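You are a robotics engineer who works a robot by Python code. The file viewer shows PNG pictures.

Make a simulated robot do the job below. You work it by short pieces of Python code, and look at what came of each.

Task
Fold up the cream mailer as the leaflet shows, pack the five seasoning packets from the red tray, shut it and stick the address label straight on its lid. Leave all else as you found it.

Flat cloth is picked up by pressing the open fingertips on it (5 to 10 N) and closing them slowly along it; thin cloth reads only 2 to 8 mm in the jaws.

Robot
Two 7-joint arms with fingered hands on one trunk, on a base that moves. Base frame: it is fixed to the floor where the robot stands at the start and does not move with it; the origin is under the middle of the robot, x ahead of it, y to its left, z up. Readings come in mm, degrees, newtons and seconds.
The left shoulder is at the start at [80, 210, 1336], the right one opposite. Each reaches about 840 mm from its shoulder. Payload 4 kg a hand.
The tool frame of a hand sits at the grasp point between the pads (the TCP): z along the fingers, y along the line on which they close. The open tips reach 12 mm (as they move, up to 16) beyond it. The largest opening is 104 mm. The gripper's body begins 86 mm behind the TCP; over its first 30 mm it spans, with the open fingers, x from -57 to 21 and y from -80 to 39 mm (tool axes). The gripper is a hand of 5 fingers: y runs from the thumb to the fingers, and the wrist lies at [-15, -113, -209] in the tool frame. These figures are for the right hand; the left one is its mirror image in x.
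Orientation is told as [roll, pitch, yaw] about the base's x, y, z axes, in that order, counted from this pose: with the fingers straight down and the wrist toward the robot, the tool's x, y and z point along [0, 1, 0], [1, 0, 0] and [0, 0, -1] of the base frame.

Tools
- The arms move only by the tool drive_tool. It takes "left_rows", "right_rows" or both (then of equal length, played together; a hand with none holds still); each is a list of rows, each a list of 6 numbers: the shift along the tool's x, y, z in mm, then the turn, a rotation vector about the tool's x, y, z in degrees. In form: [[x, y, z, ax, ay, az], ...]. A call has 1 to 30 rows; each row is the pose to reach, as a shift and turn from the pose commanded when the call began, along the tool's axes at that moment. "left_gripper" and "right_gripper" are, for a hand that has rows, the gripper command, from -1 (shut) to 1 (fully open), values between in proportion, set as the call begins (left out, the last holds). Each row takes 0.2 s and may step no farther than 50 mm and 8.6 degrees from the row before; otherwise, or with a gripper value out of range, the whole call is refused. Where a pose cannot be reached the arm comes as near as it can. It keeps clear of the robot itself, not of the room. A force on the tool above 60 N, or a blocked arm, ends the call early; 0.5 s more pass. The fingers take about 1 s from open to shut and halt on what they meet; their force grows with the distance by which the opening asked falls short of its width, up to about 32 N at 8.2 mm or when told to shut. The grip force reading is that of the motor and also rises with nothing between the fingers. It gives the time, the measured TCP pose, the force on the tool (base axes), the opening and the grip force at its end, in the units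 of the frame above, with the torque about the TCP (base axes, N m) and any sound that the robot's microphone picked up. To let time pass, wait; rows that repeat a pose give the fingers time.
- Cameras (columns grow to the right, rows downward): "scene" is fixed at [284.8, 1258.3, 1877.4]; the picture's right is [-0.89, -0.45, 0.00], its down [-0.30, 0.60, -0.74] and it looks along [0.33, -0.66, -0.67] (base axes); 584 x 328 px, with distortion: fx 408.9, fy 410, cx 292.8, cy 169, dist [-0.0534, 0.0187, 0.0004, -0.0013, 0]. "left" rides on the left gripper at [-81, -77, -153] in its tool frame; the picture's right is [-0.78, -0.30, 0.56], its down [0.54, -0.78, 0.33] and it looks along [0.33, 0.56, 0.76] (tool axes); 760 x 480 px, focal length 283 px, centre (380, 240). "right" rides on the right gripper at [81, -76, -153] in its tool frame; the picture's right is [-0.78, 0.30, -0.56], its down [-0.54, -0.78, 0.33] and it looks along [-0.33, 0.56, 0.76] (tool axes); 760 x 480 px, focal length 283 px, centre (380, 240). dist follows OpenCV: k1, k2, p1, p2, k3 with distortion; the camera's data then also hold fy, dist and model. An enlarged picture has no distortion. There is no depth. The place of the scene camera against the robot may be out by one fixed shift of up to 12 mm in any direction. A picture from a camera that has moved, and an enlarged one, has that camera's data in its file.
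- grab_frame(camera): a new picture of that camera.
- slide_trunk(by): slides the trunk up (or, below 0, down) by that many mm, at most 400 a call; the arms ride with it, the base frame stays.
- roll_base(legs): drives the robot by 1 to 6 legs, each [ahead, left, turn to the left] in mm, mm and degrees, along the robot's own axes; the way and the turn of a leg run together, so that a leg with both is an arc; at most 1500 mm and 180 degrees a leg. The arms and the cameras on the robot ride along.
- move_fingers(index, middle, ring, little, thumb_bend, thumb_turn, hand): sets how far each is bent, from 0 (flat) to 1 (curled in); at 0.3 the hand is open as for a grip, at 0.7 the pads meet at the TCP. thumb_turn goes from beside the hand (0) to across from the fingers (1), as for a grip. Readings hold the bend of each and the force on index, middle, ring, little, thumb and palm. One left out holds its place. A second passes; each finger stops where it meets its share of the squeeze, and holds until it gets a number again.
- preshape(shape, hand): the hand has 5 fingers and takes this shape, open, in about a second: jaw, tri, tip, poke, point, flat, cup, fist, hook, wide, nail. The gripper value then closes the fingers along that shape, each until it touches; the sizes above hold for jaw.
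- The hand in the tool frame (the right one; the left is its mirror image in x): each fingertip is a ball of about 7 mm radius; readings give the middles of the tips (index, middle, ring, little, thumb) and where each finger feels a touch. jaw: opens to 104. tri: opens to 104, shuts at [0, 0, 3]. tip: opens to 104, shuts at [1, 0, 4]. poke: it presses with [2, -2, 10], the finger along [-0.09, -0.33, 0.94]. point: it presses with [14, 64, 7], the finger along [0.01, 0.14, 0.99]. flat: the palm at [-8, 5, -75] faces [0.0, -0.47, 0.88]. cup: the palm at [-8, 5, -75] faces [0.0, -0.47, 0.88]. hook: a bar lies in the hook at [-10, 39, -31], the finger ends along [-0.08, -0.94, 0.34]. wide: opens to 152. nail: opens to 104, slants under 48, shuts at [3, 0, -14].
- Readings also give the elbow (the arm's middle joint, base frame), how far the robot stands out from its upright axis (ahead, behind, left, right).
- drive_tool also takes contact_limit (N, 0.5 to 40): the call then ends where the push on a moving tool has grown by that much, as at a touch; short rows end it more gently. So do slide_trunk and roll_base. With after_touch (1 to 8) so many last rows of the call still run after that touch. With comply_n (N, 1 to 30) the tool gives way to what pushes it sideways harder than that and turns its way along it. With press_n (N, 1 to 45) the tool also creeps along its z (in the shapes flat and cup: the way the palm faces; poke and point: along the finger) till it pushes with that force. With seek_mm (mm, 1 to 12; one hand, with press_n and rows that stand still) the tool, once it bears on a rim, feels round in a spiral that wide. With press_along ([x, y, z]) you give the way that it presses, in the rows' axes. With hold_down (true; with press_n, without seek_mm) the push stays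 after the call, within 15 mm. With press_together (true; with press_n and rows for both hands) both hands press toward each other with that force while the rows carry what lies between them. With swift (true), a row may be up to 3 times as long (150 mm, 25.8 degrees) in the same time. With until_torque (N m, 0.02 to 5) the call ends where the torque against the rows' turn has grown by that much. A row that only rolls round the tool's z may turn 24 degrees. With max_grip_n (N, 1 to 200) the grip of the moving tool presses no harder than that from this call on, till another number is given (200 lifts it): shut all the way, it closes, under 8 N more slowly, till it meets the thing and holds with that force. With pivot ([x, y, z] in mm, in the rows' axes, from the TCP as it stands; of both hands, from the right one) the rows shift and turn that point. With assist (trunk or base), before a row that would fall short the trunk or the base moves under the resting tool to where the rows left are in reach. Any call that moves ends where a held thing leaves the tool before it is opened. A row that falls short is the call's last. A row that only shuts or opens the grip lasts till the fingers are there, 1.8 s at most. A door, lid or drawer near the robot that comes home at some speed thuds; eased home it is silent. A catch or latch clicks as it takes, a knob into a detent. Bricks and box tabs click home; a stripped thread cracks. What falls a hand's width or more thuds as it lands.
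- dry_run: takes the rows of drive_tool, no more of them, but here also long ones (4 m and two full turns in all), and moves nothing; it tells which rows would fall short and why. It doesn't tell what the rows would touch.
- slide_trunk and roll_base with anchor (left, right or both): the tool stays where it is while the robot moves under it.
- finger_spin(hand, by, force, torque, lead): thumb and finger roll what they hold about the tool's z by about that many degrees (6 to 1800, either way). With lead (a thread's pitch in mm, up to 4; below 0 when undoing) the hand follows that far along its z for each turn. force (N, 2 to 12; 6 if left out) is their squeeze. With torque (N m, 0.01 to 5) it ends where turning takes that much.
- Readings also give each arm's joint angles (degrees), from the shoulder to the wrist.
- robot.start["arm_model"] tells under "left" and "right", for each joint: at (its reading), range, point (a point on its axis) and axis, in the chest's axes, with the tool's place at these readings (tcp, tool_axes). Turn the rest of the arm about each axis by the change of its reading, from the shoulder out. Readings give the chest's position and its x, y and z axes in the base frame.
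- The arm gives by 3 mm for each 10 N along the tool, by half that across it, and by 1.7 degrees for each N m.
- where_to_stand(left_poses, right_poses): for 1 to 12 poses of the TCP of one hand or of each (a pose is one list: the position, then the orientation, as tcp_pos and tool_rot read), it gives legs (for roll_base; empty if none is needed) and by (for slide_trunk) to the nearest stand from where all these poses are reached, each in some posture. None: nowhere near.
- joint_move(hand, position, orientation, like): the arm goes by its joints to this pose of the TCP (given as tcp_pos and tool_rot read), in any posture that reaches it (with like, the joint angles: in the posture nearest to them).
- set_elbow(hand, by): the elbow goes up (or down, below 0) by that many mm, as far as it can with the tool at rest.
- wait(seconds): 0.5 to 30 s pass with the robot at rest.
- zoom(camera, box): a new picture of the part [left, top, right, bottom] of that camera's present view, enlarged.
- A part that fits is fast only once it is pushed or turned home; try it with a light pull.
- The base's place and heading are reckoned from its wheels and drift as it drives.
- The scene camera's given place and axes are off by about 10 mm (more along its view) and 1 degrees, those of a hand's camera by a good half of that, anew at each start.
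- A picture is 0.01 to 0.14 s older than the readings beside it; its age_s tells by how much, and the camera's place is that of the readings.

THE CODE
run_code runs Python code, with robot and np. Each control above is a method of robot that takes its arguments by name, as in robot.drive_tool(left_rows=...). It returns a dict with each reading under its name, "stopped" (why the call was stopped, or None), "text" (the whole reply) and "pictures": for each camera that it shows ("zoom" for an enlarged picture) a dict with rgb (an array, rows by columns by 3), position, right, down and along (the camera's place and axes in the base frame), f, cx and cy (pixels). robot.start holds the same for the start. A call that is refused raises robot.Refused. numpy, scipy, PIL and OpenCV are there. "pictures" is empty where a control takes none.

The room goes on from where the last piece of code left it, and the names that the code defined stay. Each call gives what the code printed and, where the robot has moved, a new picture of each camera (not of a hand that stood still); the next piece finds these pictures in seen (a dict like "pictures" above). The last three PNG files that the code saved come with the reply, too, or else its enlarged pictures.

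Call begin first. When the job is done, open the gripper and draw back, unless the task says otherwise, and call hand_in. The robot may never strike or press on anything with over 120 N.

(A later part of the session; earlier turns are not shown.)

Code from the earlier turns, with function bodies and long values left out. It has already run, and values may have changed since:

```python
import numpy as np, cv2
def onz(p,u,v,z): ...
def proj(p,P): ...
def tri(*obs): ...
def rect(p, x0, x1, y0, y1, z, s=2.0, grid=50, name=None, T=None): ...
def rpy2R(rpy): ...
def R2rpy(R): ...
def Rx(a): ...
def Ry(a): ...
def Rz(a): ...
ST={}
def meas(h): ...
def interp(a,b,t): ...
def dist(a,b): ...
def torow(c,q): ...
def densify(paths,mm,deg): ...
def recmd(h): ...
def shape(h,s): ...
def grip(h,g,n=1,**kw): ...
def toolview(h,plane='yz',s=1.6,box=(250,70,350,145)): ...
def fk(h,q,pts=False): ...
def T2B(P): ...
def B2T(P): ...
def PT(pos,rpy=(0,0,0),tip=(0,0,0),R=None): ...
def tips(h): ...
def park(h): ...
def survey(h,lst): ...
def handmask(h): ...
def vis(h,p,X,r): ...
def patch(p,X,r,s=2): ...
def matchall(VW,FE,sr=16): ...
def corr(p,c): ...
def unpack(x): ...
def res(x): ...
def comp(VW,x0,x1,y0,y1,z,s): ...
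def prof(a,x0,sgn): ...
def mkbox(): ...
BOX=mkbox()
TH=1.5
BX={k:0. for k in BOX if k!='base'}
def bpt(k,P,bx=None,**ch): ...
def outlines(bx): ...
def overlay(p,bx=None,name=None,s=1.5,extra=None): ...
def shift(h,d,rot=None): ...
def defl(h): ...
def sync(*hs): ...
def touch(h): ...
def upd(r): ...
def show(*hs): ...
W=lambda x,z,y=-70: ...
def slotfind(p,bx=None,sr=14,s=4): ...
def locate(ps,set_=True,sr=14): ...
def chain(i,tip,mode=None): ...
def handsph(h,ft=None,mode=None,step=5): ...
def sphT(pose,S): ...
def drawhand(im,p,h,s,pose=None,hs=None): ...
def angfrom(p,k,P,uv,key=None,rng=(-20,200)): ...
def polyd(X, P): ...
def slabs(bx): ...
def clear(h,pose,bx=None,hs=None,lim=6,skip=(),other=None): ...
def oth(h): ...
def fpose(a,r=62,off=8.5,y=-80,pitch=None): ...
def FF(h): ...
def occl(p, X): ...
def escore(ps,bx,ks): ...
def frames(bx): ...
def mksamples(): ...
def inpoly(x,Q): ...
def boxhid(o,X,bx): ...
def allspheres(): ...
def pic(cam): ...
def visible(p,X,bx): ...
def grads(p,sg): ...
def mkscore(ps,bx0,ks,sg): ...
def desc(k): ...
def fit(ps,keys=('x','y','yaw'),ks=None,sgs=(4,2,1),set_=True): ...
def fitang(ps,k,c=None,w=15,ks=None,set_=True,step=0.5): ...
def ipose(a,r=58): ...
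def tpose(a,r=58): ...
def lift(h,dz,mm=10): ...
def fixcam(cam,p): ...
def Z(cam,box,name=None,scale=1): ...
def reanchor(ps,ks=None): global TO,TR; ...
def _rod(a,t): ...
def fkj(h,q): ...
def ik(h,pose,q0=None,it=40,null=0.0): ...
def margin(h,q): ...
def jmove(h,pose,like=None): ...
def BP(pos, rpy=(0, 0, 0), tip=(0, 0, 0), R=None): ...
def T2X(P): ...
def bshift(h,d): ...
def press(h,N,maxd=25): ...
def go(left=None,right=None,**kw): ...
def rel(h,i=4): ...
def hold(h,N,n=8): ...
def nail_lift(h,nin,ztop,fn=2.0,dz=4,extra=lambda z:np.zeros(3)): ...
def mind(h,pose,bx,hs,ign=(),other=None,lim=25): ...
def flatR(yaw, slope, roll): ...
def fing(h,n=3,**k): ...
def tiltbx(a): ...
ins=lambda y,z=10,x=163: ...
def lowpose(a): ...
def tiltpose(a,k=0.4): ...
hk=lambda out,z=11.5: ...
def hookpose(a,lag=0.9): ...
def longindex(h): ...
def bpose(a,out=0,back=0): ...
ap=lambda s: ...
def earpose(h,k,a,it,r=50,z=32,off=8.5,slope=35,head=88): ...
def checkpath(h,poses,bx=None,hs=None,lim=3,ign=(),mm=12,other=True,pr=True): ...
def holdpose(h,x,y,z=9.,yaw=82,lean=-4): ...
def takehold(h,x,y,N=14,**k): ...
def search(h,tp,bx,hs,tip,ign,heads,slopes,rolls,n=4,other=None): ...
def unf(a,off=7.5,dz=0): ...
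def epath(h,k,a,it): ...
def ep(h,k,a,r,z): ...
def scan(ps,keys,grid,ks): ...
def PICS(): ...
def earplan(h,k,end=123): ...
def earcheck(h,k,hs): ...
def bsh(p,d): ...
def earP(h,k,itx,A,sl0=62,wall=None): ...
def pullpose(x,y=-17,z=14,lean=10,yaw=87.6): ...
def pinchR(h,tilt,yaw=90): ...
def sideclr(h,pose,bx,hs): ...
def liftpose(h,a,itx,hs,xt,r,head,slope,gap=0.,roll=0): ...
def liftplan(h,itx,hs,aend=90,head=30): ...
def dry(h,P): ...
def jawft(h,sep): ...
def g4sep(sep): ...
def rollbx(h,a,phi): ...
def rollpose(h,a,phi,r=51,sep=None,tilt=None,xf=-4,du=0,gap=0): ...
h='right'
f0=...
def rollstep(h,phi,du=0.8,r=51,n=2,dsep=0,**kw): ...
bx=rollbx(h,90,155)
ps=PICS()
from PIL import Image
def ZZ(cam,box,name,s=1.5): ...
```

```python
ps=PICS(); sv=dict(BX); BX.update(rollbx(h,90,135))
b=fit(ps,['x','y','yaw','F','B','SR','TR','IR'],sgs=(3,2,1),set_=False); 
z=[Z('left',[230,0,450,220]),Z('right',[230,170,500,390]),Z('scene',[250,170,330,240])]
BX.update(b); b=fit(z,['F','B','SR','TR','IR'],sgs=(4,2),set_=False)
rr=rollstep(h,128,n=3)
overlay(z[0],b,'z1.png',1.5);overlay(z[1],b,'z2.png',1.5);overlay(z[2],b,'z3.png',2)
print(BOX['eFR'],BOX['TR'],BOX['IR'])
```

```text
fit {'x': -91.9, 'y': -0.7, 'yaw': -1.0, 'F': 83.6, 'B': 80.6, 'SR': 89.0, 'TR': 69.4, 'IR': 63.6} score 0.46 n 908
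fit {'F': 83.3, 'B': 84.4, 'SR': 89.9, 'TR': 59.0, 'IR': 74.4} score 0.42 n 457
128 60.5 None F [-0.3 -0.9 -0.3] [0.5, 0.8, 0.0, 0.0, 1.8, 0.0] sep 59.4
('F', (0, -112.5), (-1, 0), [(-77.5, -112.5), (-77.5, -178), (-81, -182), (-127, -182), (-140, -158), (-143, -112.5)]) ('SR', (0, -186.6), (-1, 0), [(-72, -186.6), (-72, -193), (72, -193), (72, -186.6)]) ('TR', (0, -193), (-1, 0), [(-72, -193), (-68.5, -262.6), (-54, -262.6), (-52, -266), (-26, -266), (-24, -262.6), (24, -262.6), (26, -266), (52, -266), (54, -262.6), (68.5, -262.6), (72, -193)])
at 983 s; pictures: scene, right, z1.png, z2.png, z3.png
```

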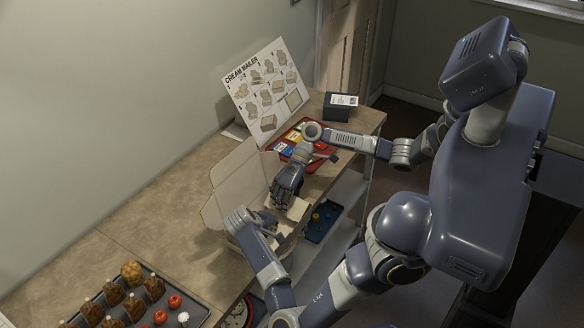

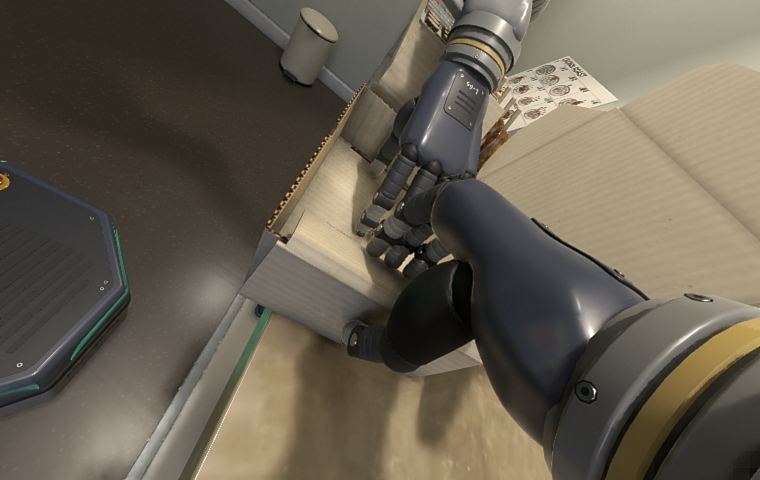

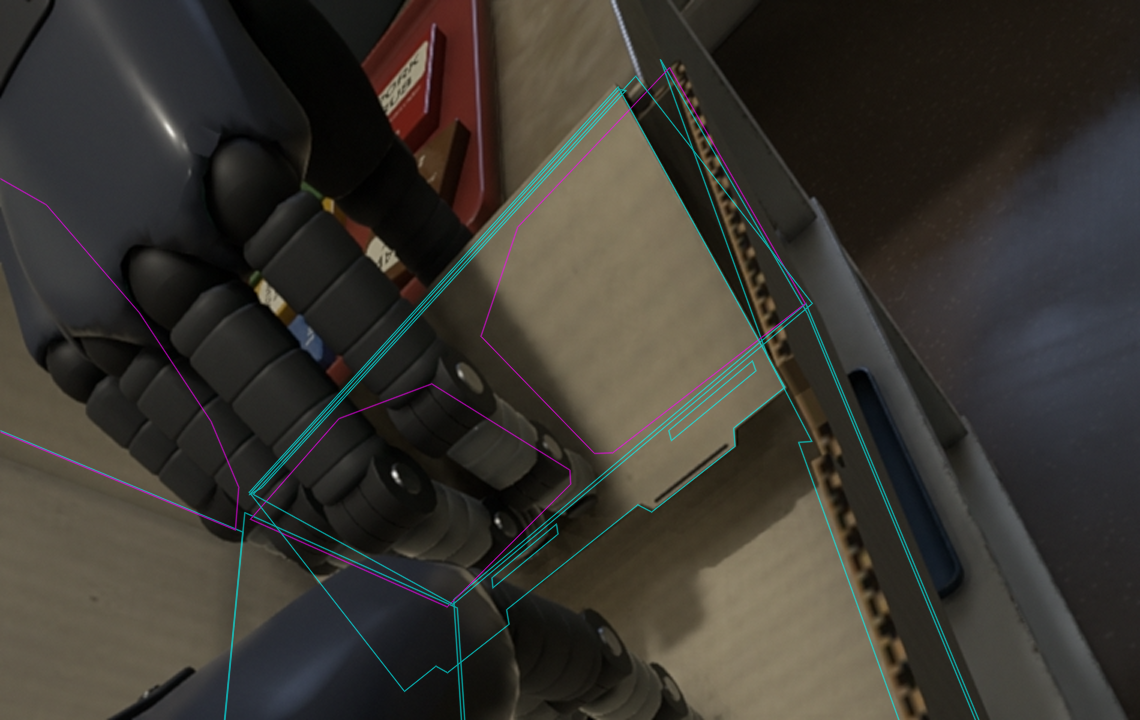

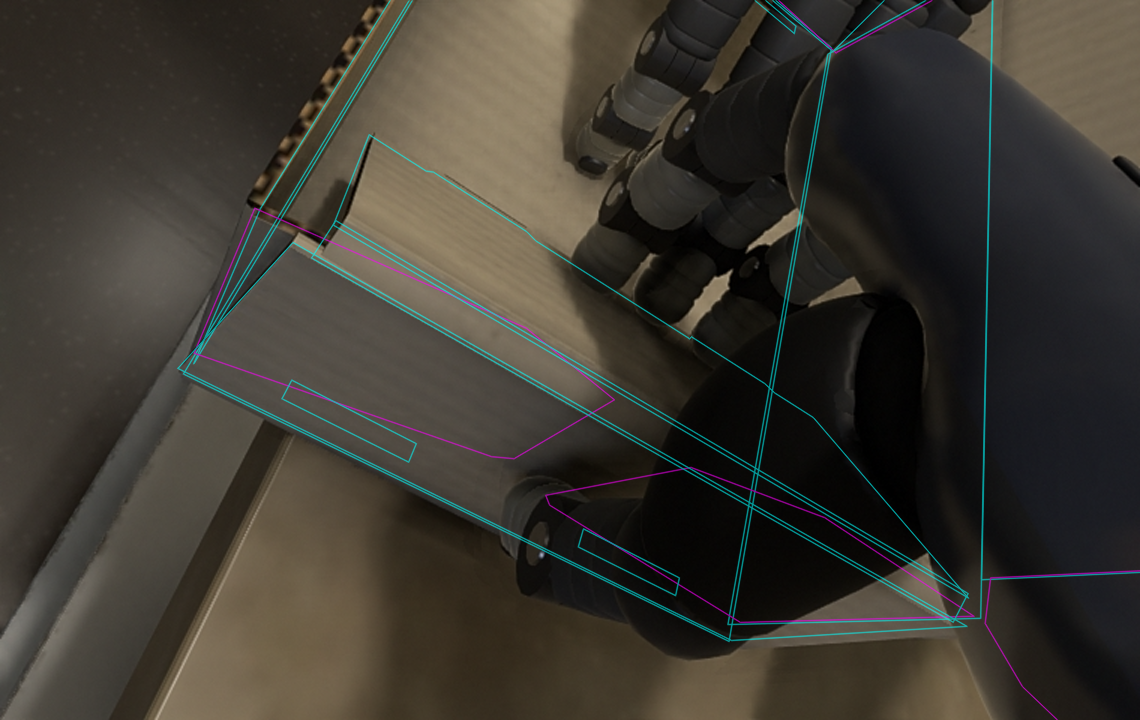

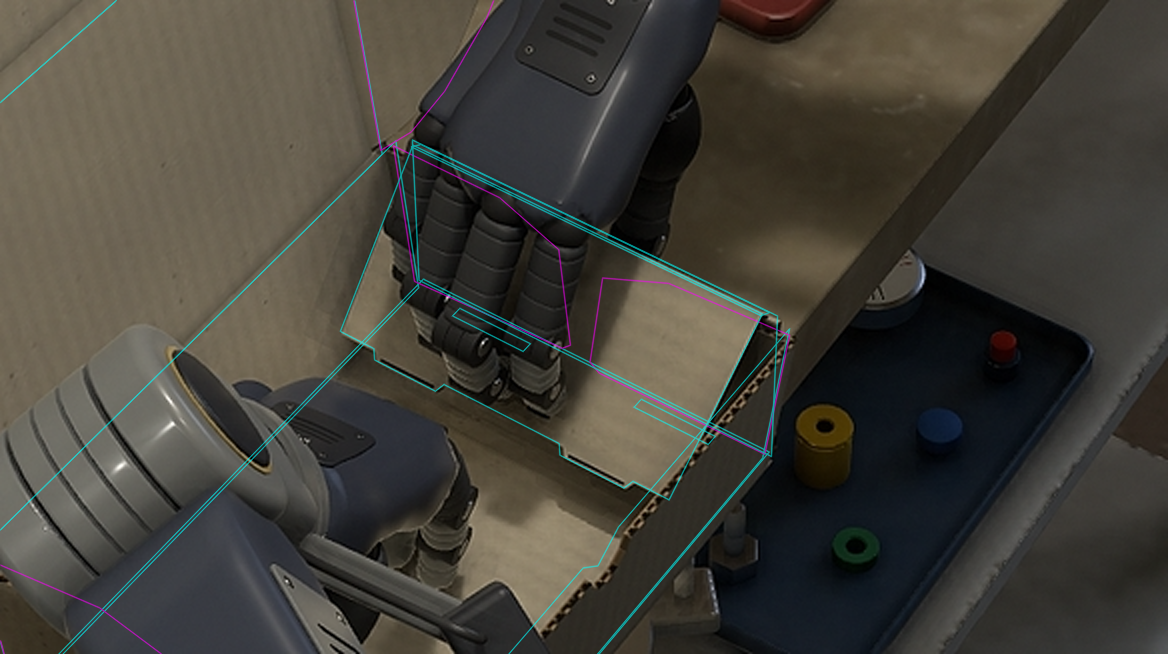

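```python
ps=PICS(); b=fit(ps,['F','B','SR','TR','IR'],sgs=(2,1),set_=False); BX.update(b)
c=bpt('TR',[-72,-190,0]); 
for cam,p,nm in(('right',ps[0],'z1.png'),('left',ps[2],'z2.png')):
    uv=np.array(proj(p,T2B(c))).ravel(); print(uv)
    zz=Z(cam,[uv[0]-45,uv[1]-35,uv[0]+45,uv[1]+35],nm,1.6)
    if cam=='right': overlay(zz,BX,'z3.png',1.6)
print(TH)
```

```text
fit {'F': 84.1, 'B': 80.6, 'SR': 87.4, 'TR': 64.3, 'IR': 63.0} score 0.44 n 934
[286.6 241.5]
[356.4  23.7]
Traceback (most recent call last):
  File "code114", line 5, in <module>
    zz=Z(cam,[uv[0]-45,uv[1]-35,uv[0]+45,uv[1]+35],nm,1.6)
  File "code38", line 9, in Z
    p=robot.zoom(camera=cam, box=[int(b) for b in box])['pictures']['zoom']
      ~~~~~~~~~~^^^^^^^^^^^^^^^^^^^^^^^^^^^^^^^^^^^^^^^
Refused: -11 is not a number from 0 to 480
at 983 s; pictures: z1.png, z3.png
```

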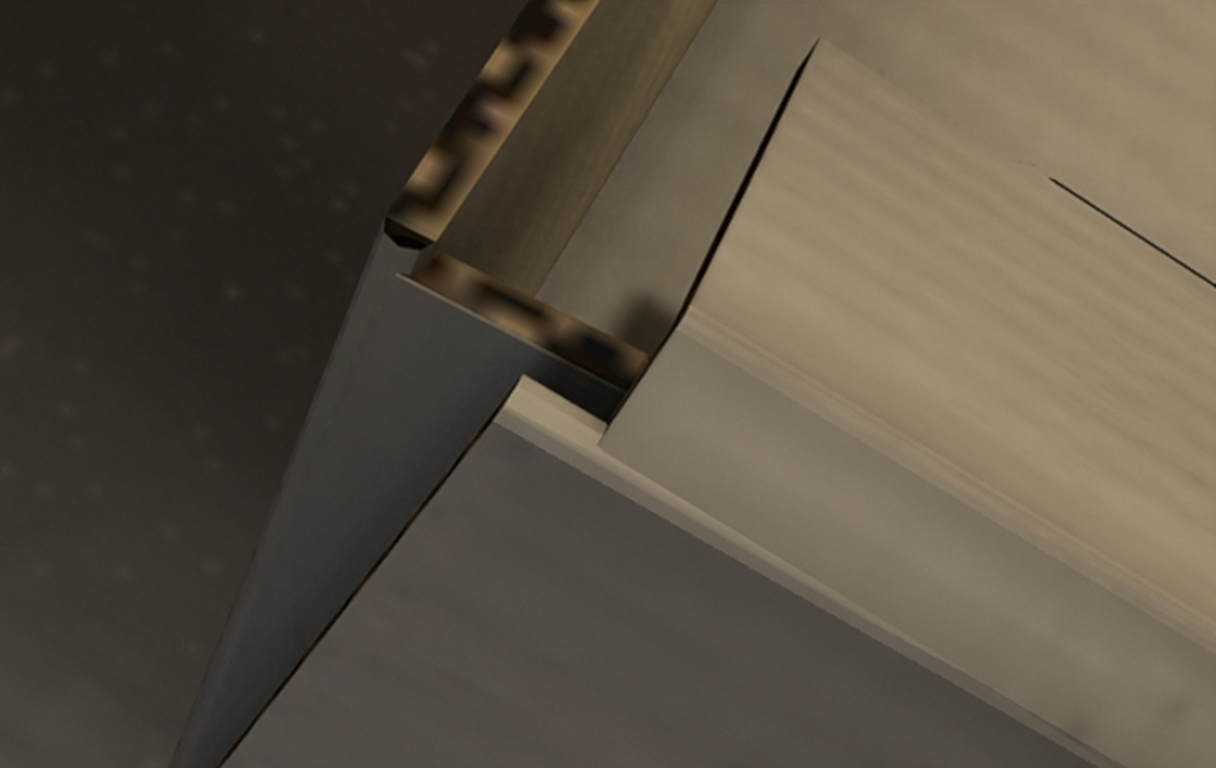

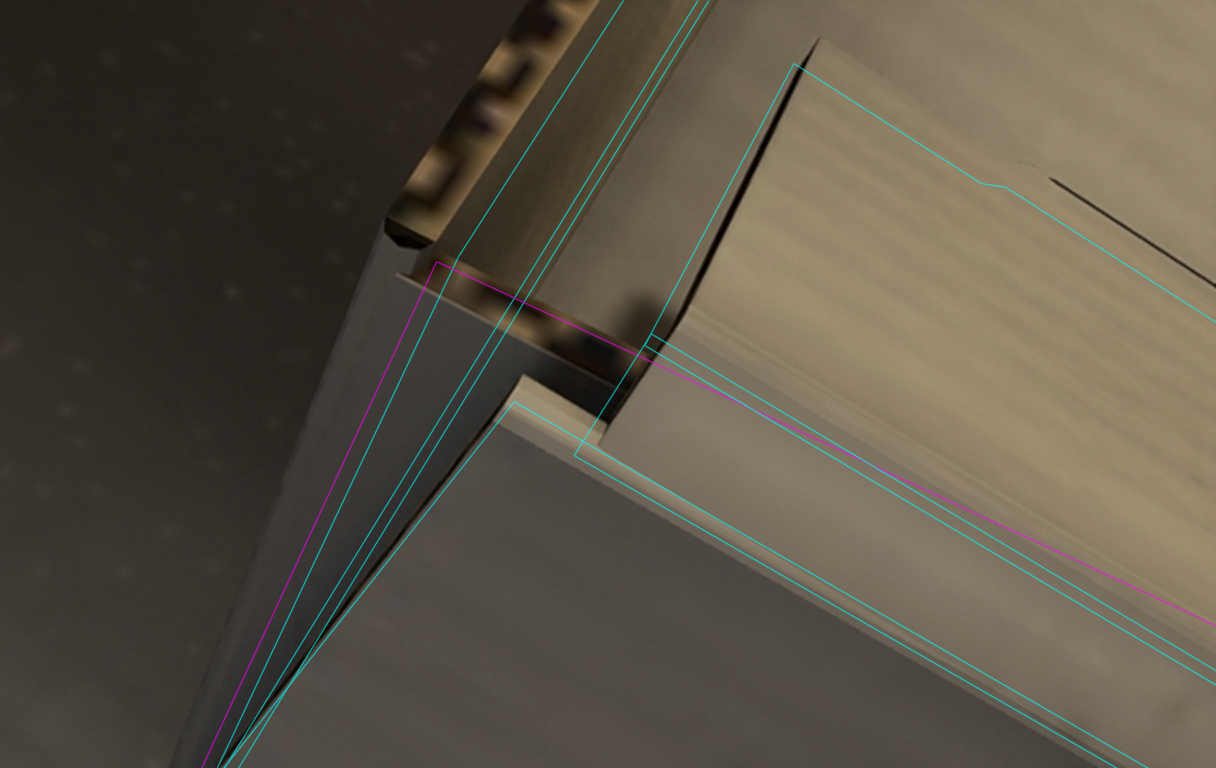

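```python
def zc(cam,P,w,name,s=1.3,bx=None):
    p=pic(cam); uv=np.array(proj(p,T2B(P))).ravel(); hh=w*0.7
    b=[max(0,uv[0]-w),max(0,uv[1]-hh)]; b+=[b[0]+2*w,b[1]+2*hh]; zz=Z(cam,b,name,s)
    if bx is not None: overlay(zz,bx,name,s)
    return zz
def tipsX(h): return np.array([T2X(B2T(meas(h)[0]+meas(h)[1]@np.array(t))) for t in ST[h+'_fingertips']])
print(tipsX(h).round(1).tolist())
rr=rollstep(h,134,du=-1.5,n=3); print(tipsX(h).round(1).tolist()); zc('right',c,45,'z1.png')
rr=rollstep(h,143,du=-1.5,n=3); print(tipsX(h).round(1).tolist(),ST['right_grip force'] if 'right_grip force' in ST else [k for k in ST if k.startswith('right')]); zc('right',c,45,'z2.png')
ps=PICS(); b=fit(ps,['y','F','B','SR','TR','IR'],sgs=(2,1),set_=False); overlay(ps[2],b,'o2.png',1.5)
```

```text
[[-12.6, -64.7, 51.6], [4.4, -64.7, 50.8], [20.3, -67.1, 54.2], [36.0, -69.3, 66.6], [-7.5, -123.2, 39.8]]
134 54.8 None F [-0.8 -5.5  1.3] [0.6, 0.0, 0.5, 0.0, 2.7, 0.0] sep 51.5
[[-12.1, -70.3, 46.9], [5.0, -70.0, 46.9], [20.8, -72.8, 50.5], [37.2, -73.0, 63.1], [-5.8, -121.0, 39.3]]
143 49.3 None F [-0.  -3.8  4.2] [0.6, 0.3, 0.8, 0.0, 2.1, 0.0] sep 51.2
[[-12.7, -73.8, 40.2], [4.4, -72.9, 40.5], [20.0, -77.0, 44.9], [35.1, -77.2, 56.0], [-5.9, -124.0, 36.3]] ['right_tcp_pos', 'right_tool_rot', 'right_wrist_force', 'right_torque', 'right_width', 'right_gripper_force', 'right_shape', 'right_bend', 'right_finger forces', 'right_fingertips', 'right_joint angles', 'right_elbow', "right joints allow a turn about the tool's z of", 'right hand out of reach, approached as far as the arm can', 'right_mean force', 'right_touch']
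fit {'y': 0.9, 'F': 84.3, 'B': 81.7, 'SR': 88.3, 'TR': 81.5, 'IR': 59.8} score 0.46 n 911
at 985 s; pictures: scene, right, z1.png, z2.png, o2.png
```

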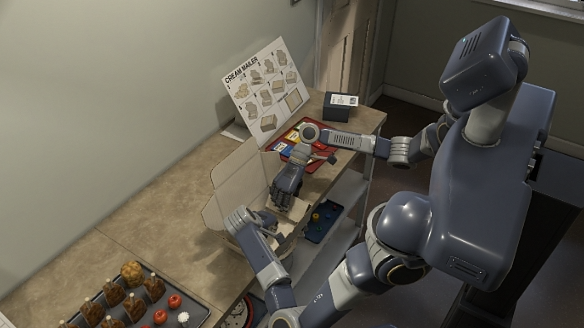

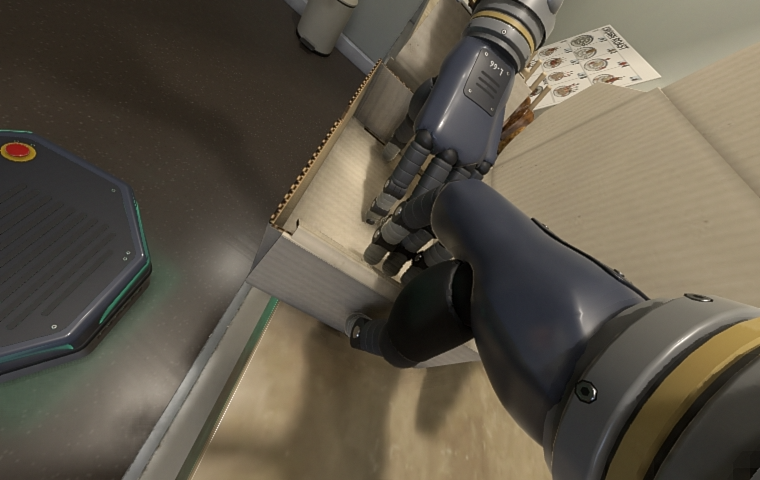

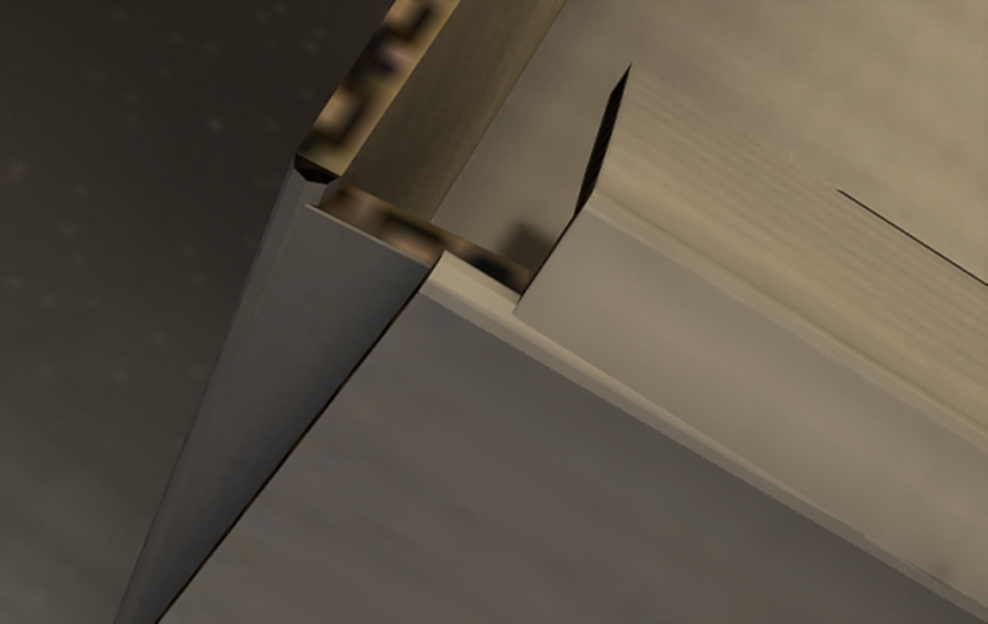

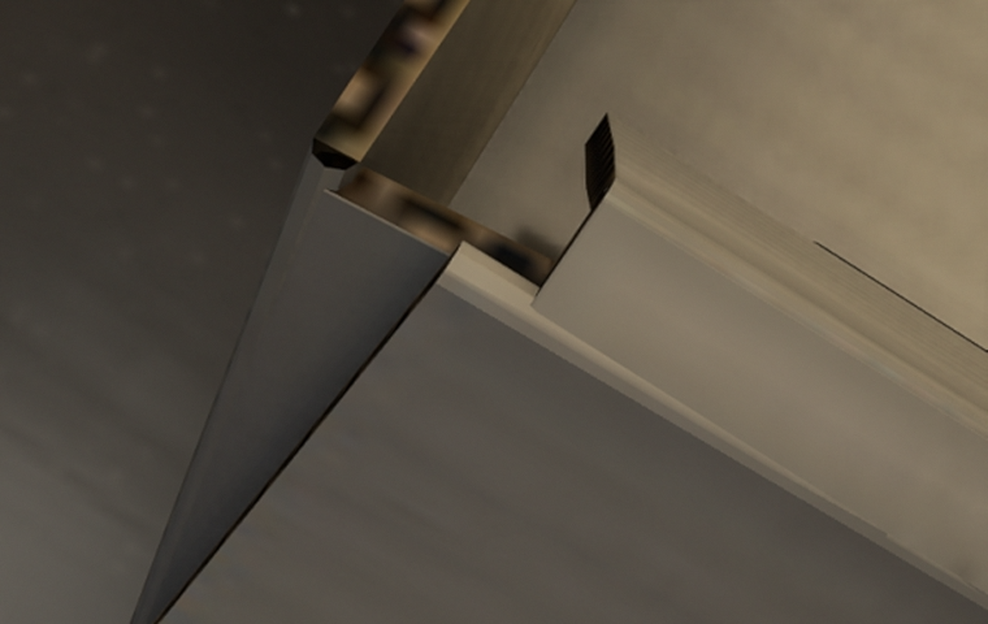

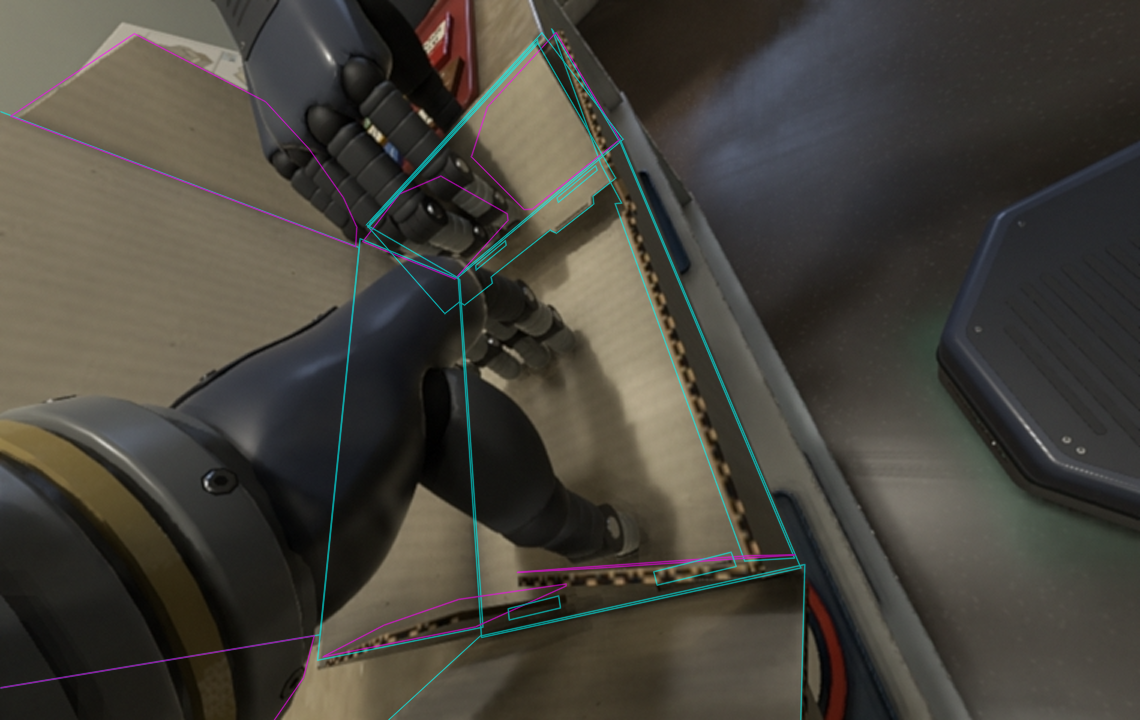

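```python
for phi in(150,156,162):
    rr=rollstep(h,phi,du=-2.0,n=3); print('   ',tipsX(h)[[0,1,4]].round(1).tolist(),ST['right_gripper_force'])
    if rr['stopped'] or FF(h)[2]-f0[2]>9: break
zc('right',c,45,'z2.png')
ps=PICS(); BX.update(rollbx(h,90,phi-3)); b=fit(ps,['y','F','B','SR','TR','IR'],sgs=(2,1),set_=False); overlay(ps[2],b,'o2.png',1.5); ZZ('scene',[250,170,330,240],'z3.png',2)
```

```text
!off right [5.1 0.3]
150 43.9 None F [ 0.5 -3.4  3.8] [2.5, 1.6, 0.9, 0.2, 6.0, 0.0] sep 44.4
    [[-13.8, -77.4, 37.6], [4.9, -77.4, 38.8], [-6.6, -121.8, 36.0]] 3.5
  !off right [5.3 0.4]
156 39.5 None F [ 1.  -3.2  7.2] [5.4, 3.7, 3.1, 0.0, 13.3, 0.0] sep 41.7
    [[-12.2, -80.5, 35.1], [4.2, -80.3, 35.2], [-6.2, -122.1, 34.9]] 12.0
  !off right [9.  0.6]
162 34.8 None F [ 1.8 -2.4 11.2] [8.0, 6.1, 2.8, 0.0, 16.3, 0.1] sep 39.5
    [[-14.3, -81.1, 35.4], [2.0, -81.4, 35.6], [-8.9, -120.9, 36.2]] 15.4
fit {'y': 1.0, 'F': 84.1, 'B': 82.5, 'SR': 86.2, 'TR': 81.4, 'IR': 73.9} score 0.43 n 881
at 989 s; pictures: scene, right, z2.png, o2.png, z3.png
```

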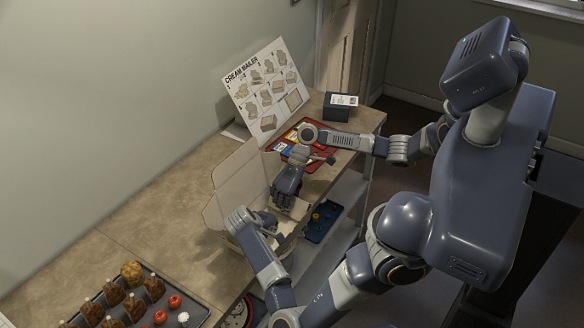

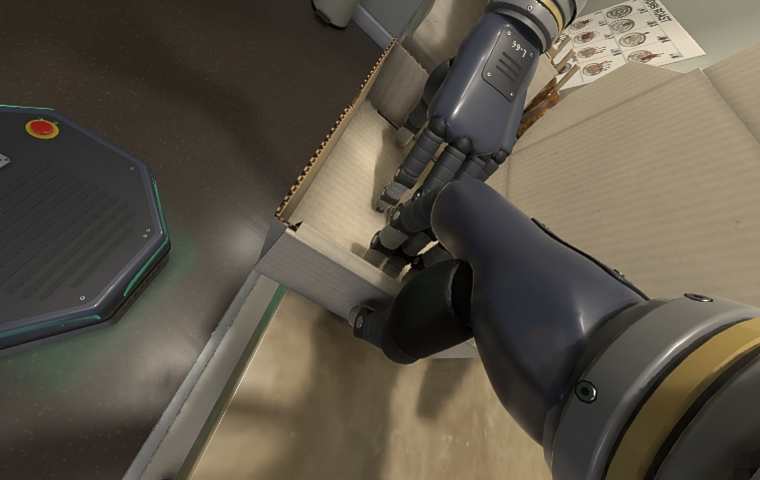

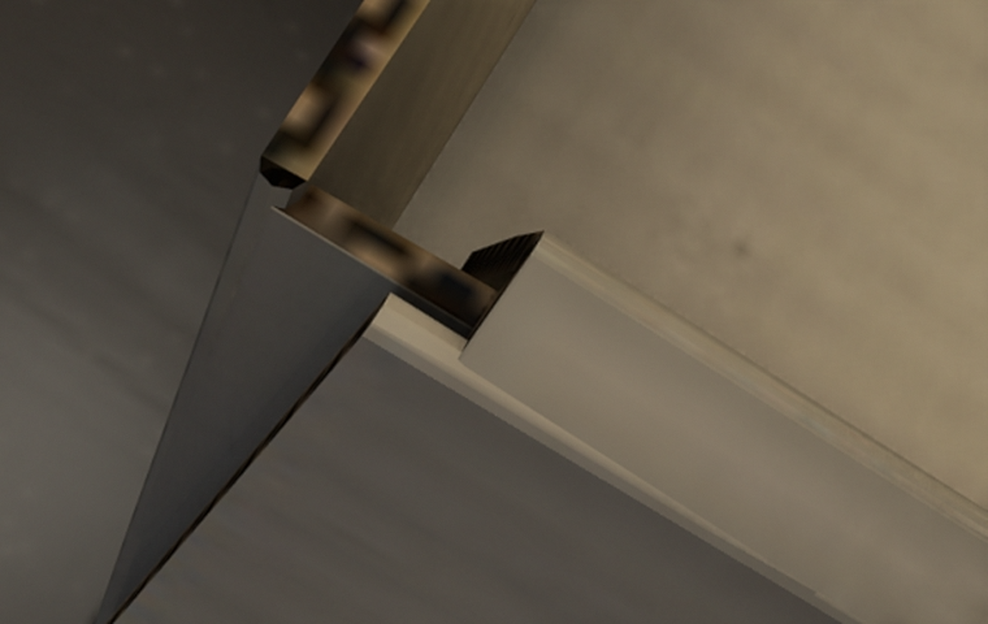

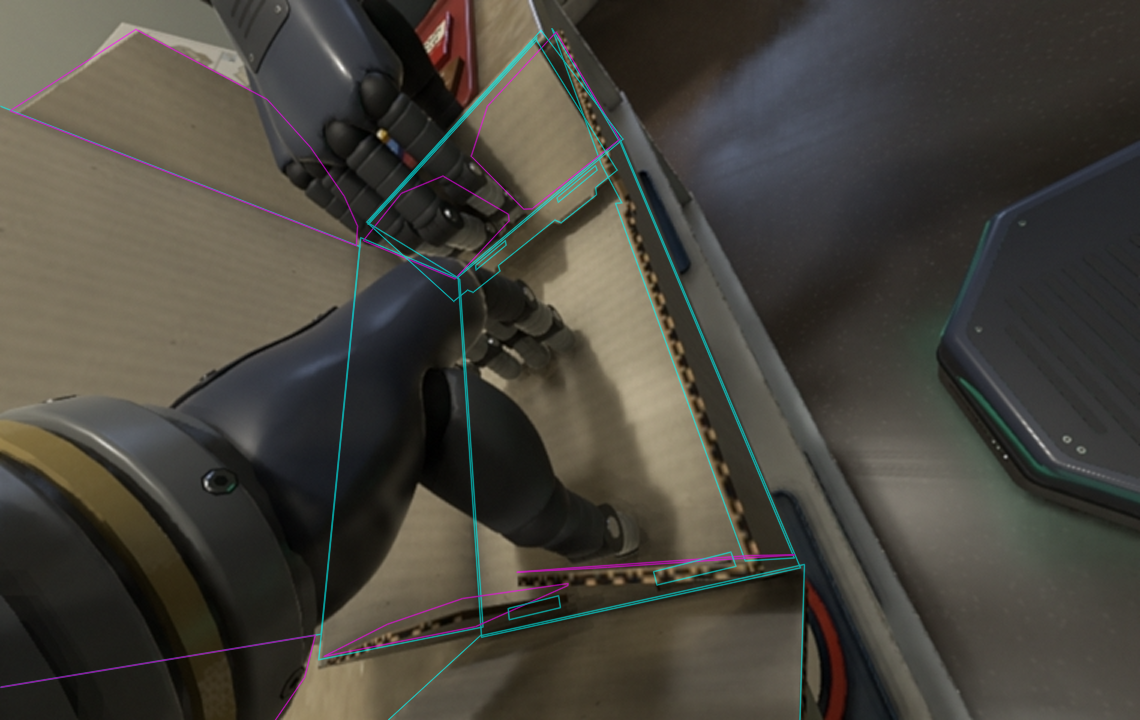

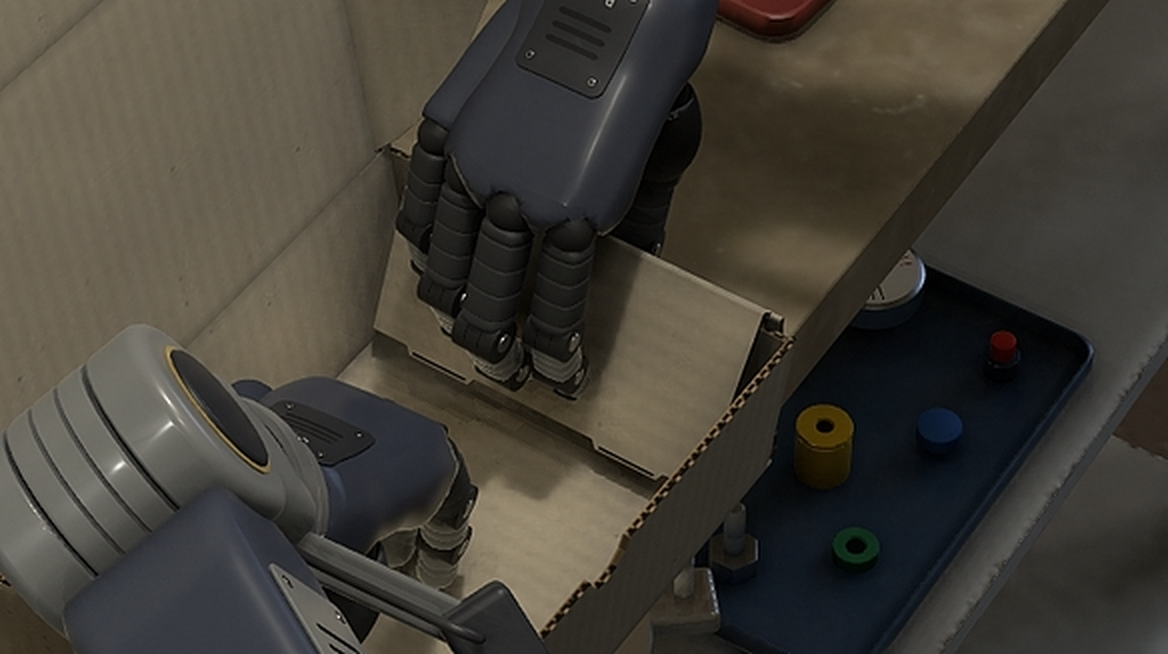

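```python
for i in range(3):
    upd(robot.wait(seconds=1.5)); print((FF(h)-f0).round(1),ST[h+'_finger forces'],tipsX(h)[[0,1,4]].round(1).tolist(),ST['right_width'])
ps=PICS(); b=fit(ps,['y','F','B','SR','TR','IR'],sgs=(2,1),set_=False); zc('right',c,45,'z2.png')
```

```text
[ 0.5 -2.3 10.7] [7.9, 5.2, 3.9, 0.1, 16.8, 0.1] [[-14.8, -82.9, 35.3], [2.0, -81.6, 35.2], [-8.9, -121.2, 35.8]] 25.4
[ 0.3 -2.1 10.3] [8.6, 5.9, 3.4, 0.0, 18.0, 0.0] [[-14.9, -83.0, 35.2], [2.0, -81.7, 35.1], [-9.0, -121.3, 35.7]] 26.0
[ 0.2 -2.2 10.6] [8.7, 5.8, 3.4, 0.0, 18.0, 0.0] [[-14.9, -83.0, 35.2], [2.0, -81.7, 35.1], [-9.0, -121.3, 35.7]] 26.0
fit {'y': 1.0, 'F': 84.2, 'B': 82.6, 'SR': 86.8, 'TR': 80.0, 'IR': 76.0} score 0.46 n 873
at 994 s; pictures: scene, z2.png
```

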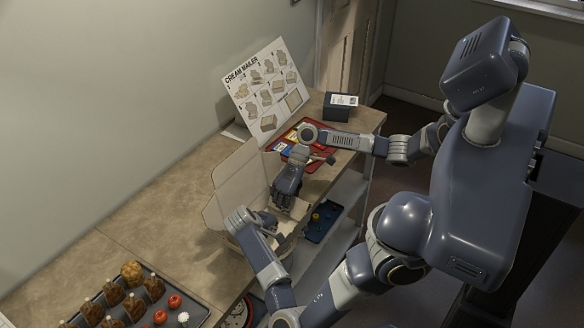

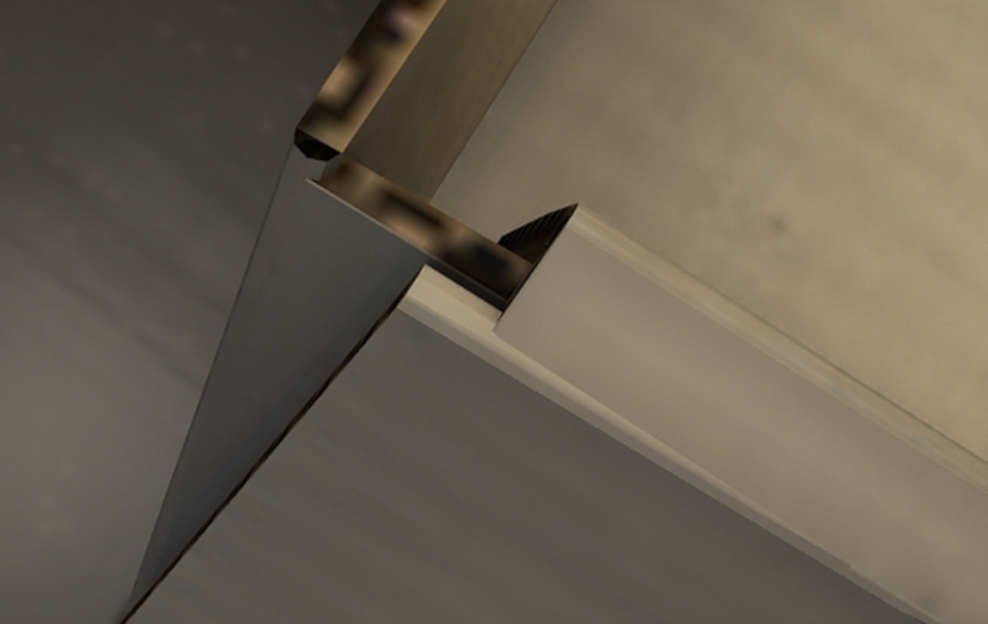

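```python
rr=rollstep(h,150,du=-2.0,n=3); print(tipsX(h)[[0,1,4]].round(1).tolist())
ps=PICS(); BX.update(b); fit(ps,['x','y','yaw'],sgs=(2,1)); fit(ps,['F','B','SR','TR','IR','eFL','eBL','SL'],sgs=(2,1))
def wideft(sep): 
    return np.array([[-6,sep/2-.5,3.3],[11.2,sep/2,4.0],[27.5,sep/2+1,-.1],[42.9,sep/2,-17.6],[0.3,-sep/2-1,2.3]])
def sqpose(bx,r=38,zt=56,gap=0,gapt=0,yaw=0):
    m=T2X(bpt('eBL',[74+66.6,111.5+r,0],bx))+[0,0,7+gap]
    t=T2X(bpt('F',[-74-zt,95,-8.2-gapt],bx)); d=m-t; tau=np.degrees(np.arctan2(d[2],d[0])); sep=np.hypot(d[0],d[2])
    return BP(m,R=Rz(yaw)@Ry(-tau+1)@rpy2R([0,0,0]),tip=wideft(sep)[1]),sep,m
print(BOX['eBL'])
for bx in(BX,dict(BX,F=90,B=90)):
  for yaw in(0,10,20):
    p,sep,m=sqpose(bx,yaw=yaw); q,e=ik('left',p); print(yaw,round(sep),m.round(1),clear('left',p,bx,handsph('left',wideft(sep)),lim=10,other=oth('left')),e,round(margin('left',q)))
```

```text
150 43.9 None F [-0.1 -2.4  1.3] [0.8, 0.0, 0.7, 0.1, 4.8, 0.0] sep 45.0
[[-12.5, -78.9, 34.8], [4.1, -77.2, 35.7], [-6.1, -122.2, 34.8]]
fit {'x': -91.4, 'y': 1.0, 'yaw': -1.1} score 0.44 n 874
fit {'F': 84.1, 'B': 82.7, 'SR': 87.3, 'TR': 78.2, 'IR': 74.7, 'eFL': 98.7, 'eBL': 93.2, 'SL': 67.3} score 0.47 n 872
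('B', (0, 111.5), (1, 0), [(77.5, 111.5), (77.5, 178), (81, 182), (127, 182), (140, 158), (143, 111.5)])
0 134 [ 44.9 108.6  78.6] {('th2', 'F'): -4.1, ('th1', 'F'): 3.2, ('th2', 'eFL'): 8.3, ('md2', 'eBL'): -0.7, ('lt2', 'IL'): 7.6} 0.0 37
10 134 [ 44.9 108.6  78.6] {('th2', 'F'): -7.4, ('th1', 'F'): 3.4, ('md2', 'eBL'): -0.7, ('lt2', 'IL'): 8.6} 0.0 37
20 134 [ 44.9 108.6  78.6] {('th2', 'F'): -4.7, ('th1', 'F'): 7.2, ('md2', 'eBL'): -0.7} 0.0 28
0 119 [ 36.1 108.6  74.4] {('th2', 'F'): -2.1, ('th1', 'F'): 3.8, ('th2', 'eFL'): 8.9, ('md2', 'eBL'): -0.7, ('lt2', 'IL'): 6.0} 0.0 37
10 119 [ 36.1 108.6  74.4] {('th2', 'F'): -5.4, ('th1', 'F'): 3.2, ('md2', 'eBL'): -0.7, ('lt2', 'IL'): 6.9} 0.0 36
20 119 [ 36.1 108.6  74.4] {('th2', 'F'): -5.8, ('th1', 'F'): 5.3, ('md2', 'eBL'): -0.7, ('lt2', 'IL'): 8.6} 0.0 27
at 995 s; pictures: scene, 942_zoom.png
```

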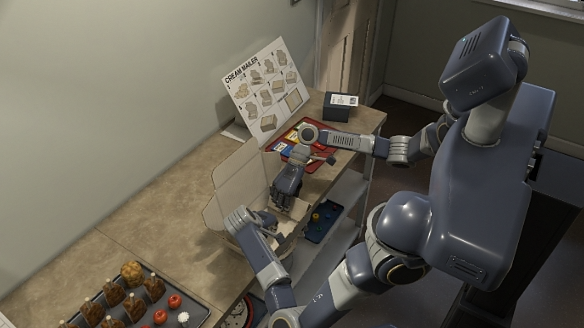

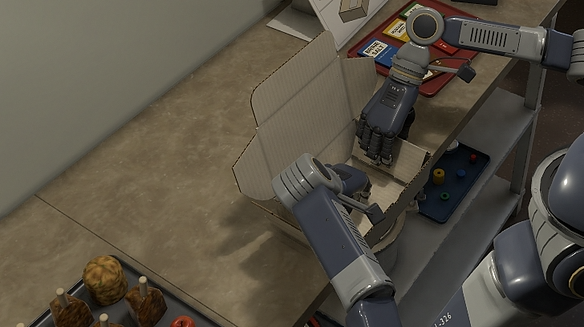

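```python
def sqsolve(bx,gap=0,gt=0,**k):
    for gapt in np.arange(20,-3,-.5):
        p,sep,m=sqpose(bx,gap=gap,gapt=gapt,**k); cc=clear('left',p,bx,handsph('left',wideft(sep)),lim=30)
        if min(v for kk,v in cc.items() if kk[1]=='F' and kk[0][:2]=='th')<=gt: break
    return p,sep,m,gapt
for bx in(BX,dict(BX,F=90,B=90)): print(sqsolve(bx,zt=60)[1:])
p,sep,m,_=sqsolve(BX,gap=8,gt=6,zt=62); print(sep,m)
gw=lambda sep: float(np.interp(sep,[99,113,143.5,168],[.1,.3,.7,1.]))
hl=handsph('left',wideft(sep))
recmd('left'); lift('left',12,4); print((FF(h)-f0).round(1),ST[h+'_finger forces'])
lift('left',105,20); grip('left',gw(sep),3); print(ST['left_fingertips'])
P=[bsh(p,[-10,-25,45]),bsh(p,[0,0,25]),p]; mm_=checkpath('left',P,BX,hl,lim=8); r=dry('left',P)
if mm_>3 and 'fall short' not in r['text']:
    go(left=P[0],mm=15,deg=5); go(left=P[1:],mm=8,hold=3)
print(tipsX('left').round(1).tolist()); print((FF(h)-f0).round(1),ST[h+'_finger forces'])
ps=PICS(); overlay(ps[2],BX,'o2.png',1.5); overlay(ps[0],BX,'o0.png',1.5); overlay(ps[1],BX,'o1.png',1.5)
```

```text
(137.34666569750823, array([ 44.9, 108.6,  78.6]), 3.5)
(119.82459901477453, array([ 36.1, 108.6,  74.3]), 1.5)
143.50889809345534 [ 44.9 108.6  86.6]
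[ 0.8 -1.3  0.5] [0.1, 0.1, 1.0, 0.1, 1.2, 0.1]
  !off left [4.6 0.2]
  !off left [5.  0.2]
[[-6.6, 70.3, -5.1], [10.8, 71.6, -4.3], [27.7, 71.8, -8.2], [42.1, 67.5, -27.0], [-0.4, -71.5, -6.1]]
path left 23 min 5.7 {('th2', 'F'): (5.7, 22), ('md2', 'eBL'): (7.3, 22)} ikerr 0.3 q [ 51.   6. -70. 112.  -9. -71.  20.]
every row is in reach
left fingertips at the last pose, as now bent (base frame): [[770.0, 663.0, 955.0], [773.0, 680.0, 954.0], [774.0, 697.0, 958.0], [769.0, 713.0, 976.0], [630.0, 684.0, 933.0]]
[[40.5, 92.9, 93.6], [41.9, 110.3, 92.9], [41.5, 127.2, 96.7], [34.4, 142.7, 114.2], [-99.6, 99.1, 71.7]]
[ 0.  -0.4  1.2] [0.0, 0.0, 1.2, 0.1, 1.0, 0.0]
at 1006 s; pictures: scene, left, o2.png, o0.png, o1.png
```

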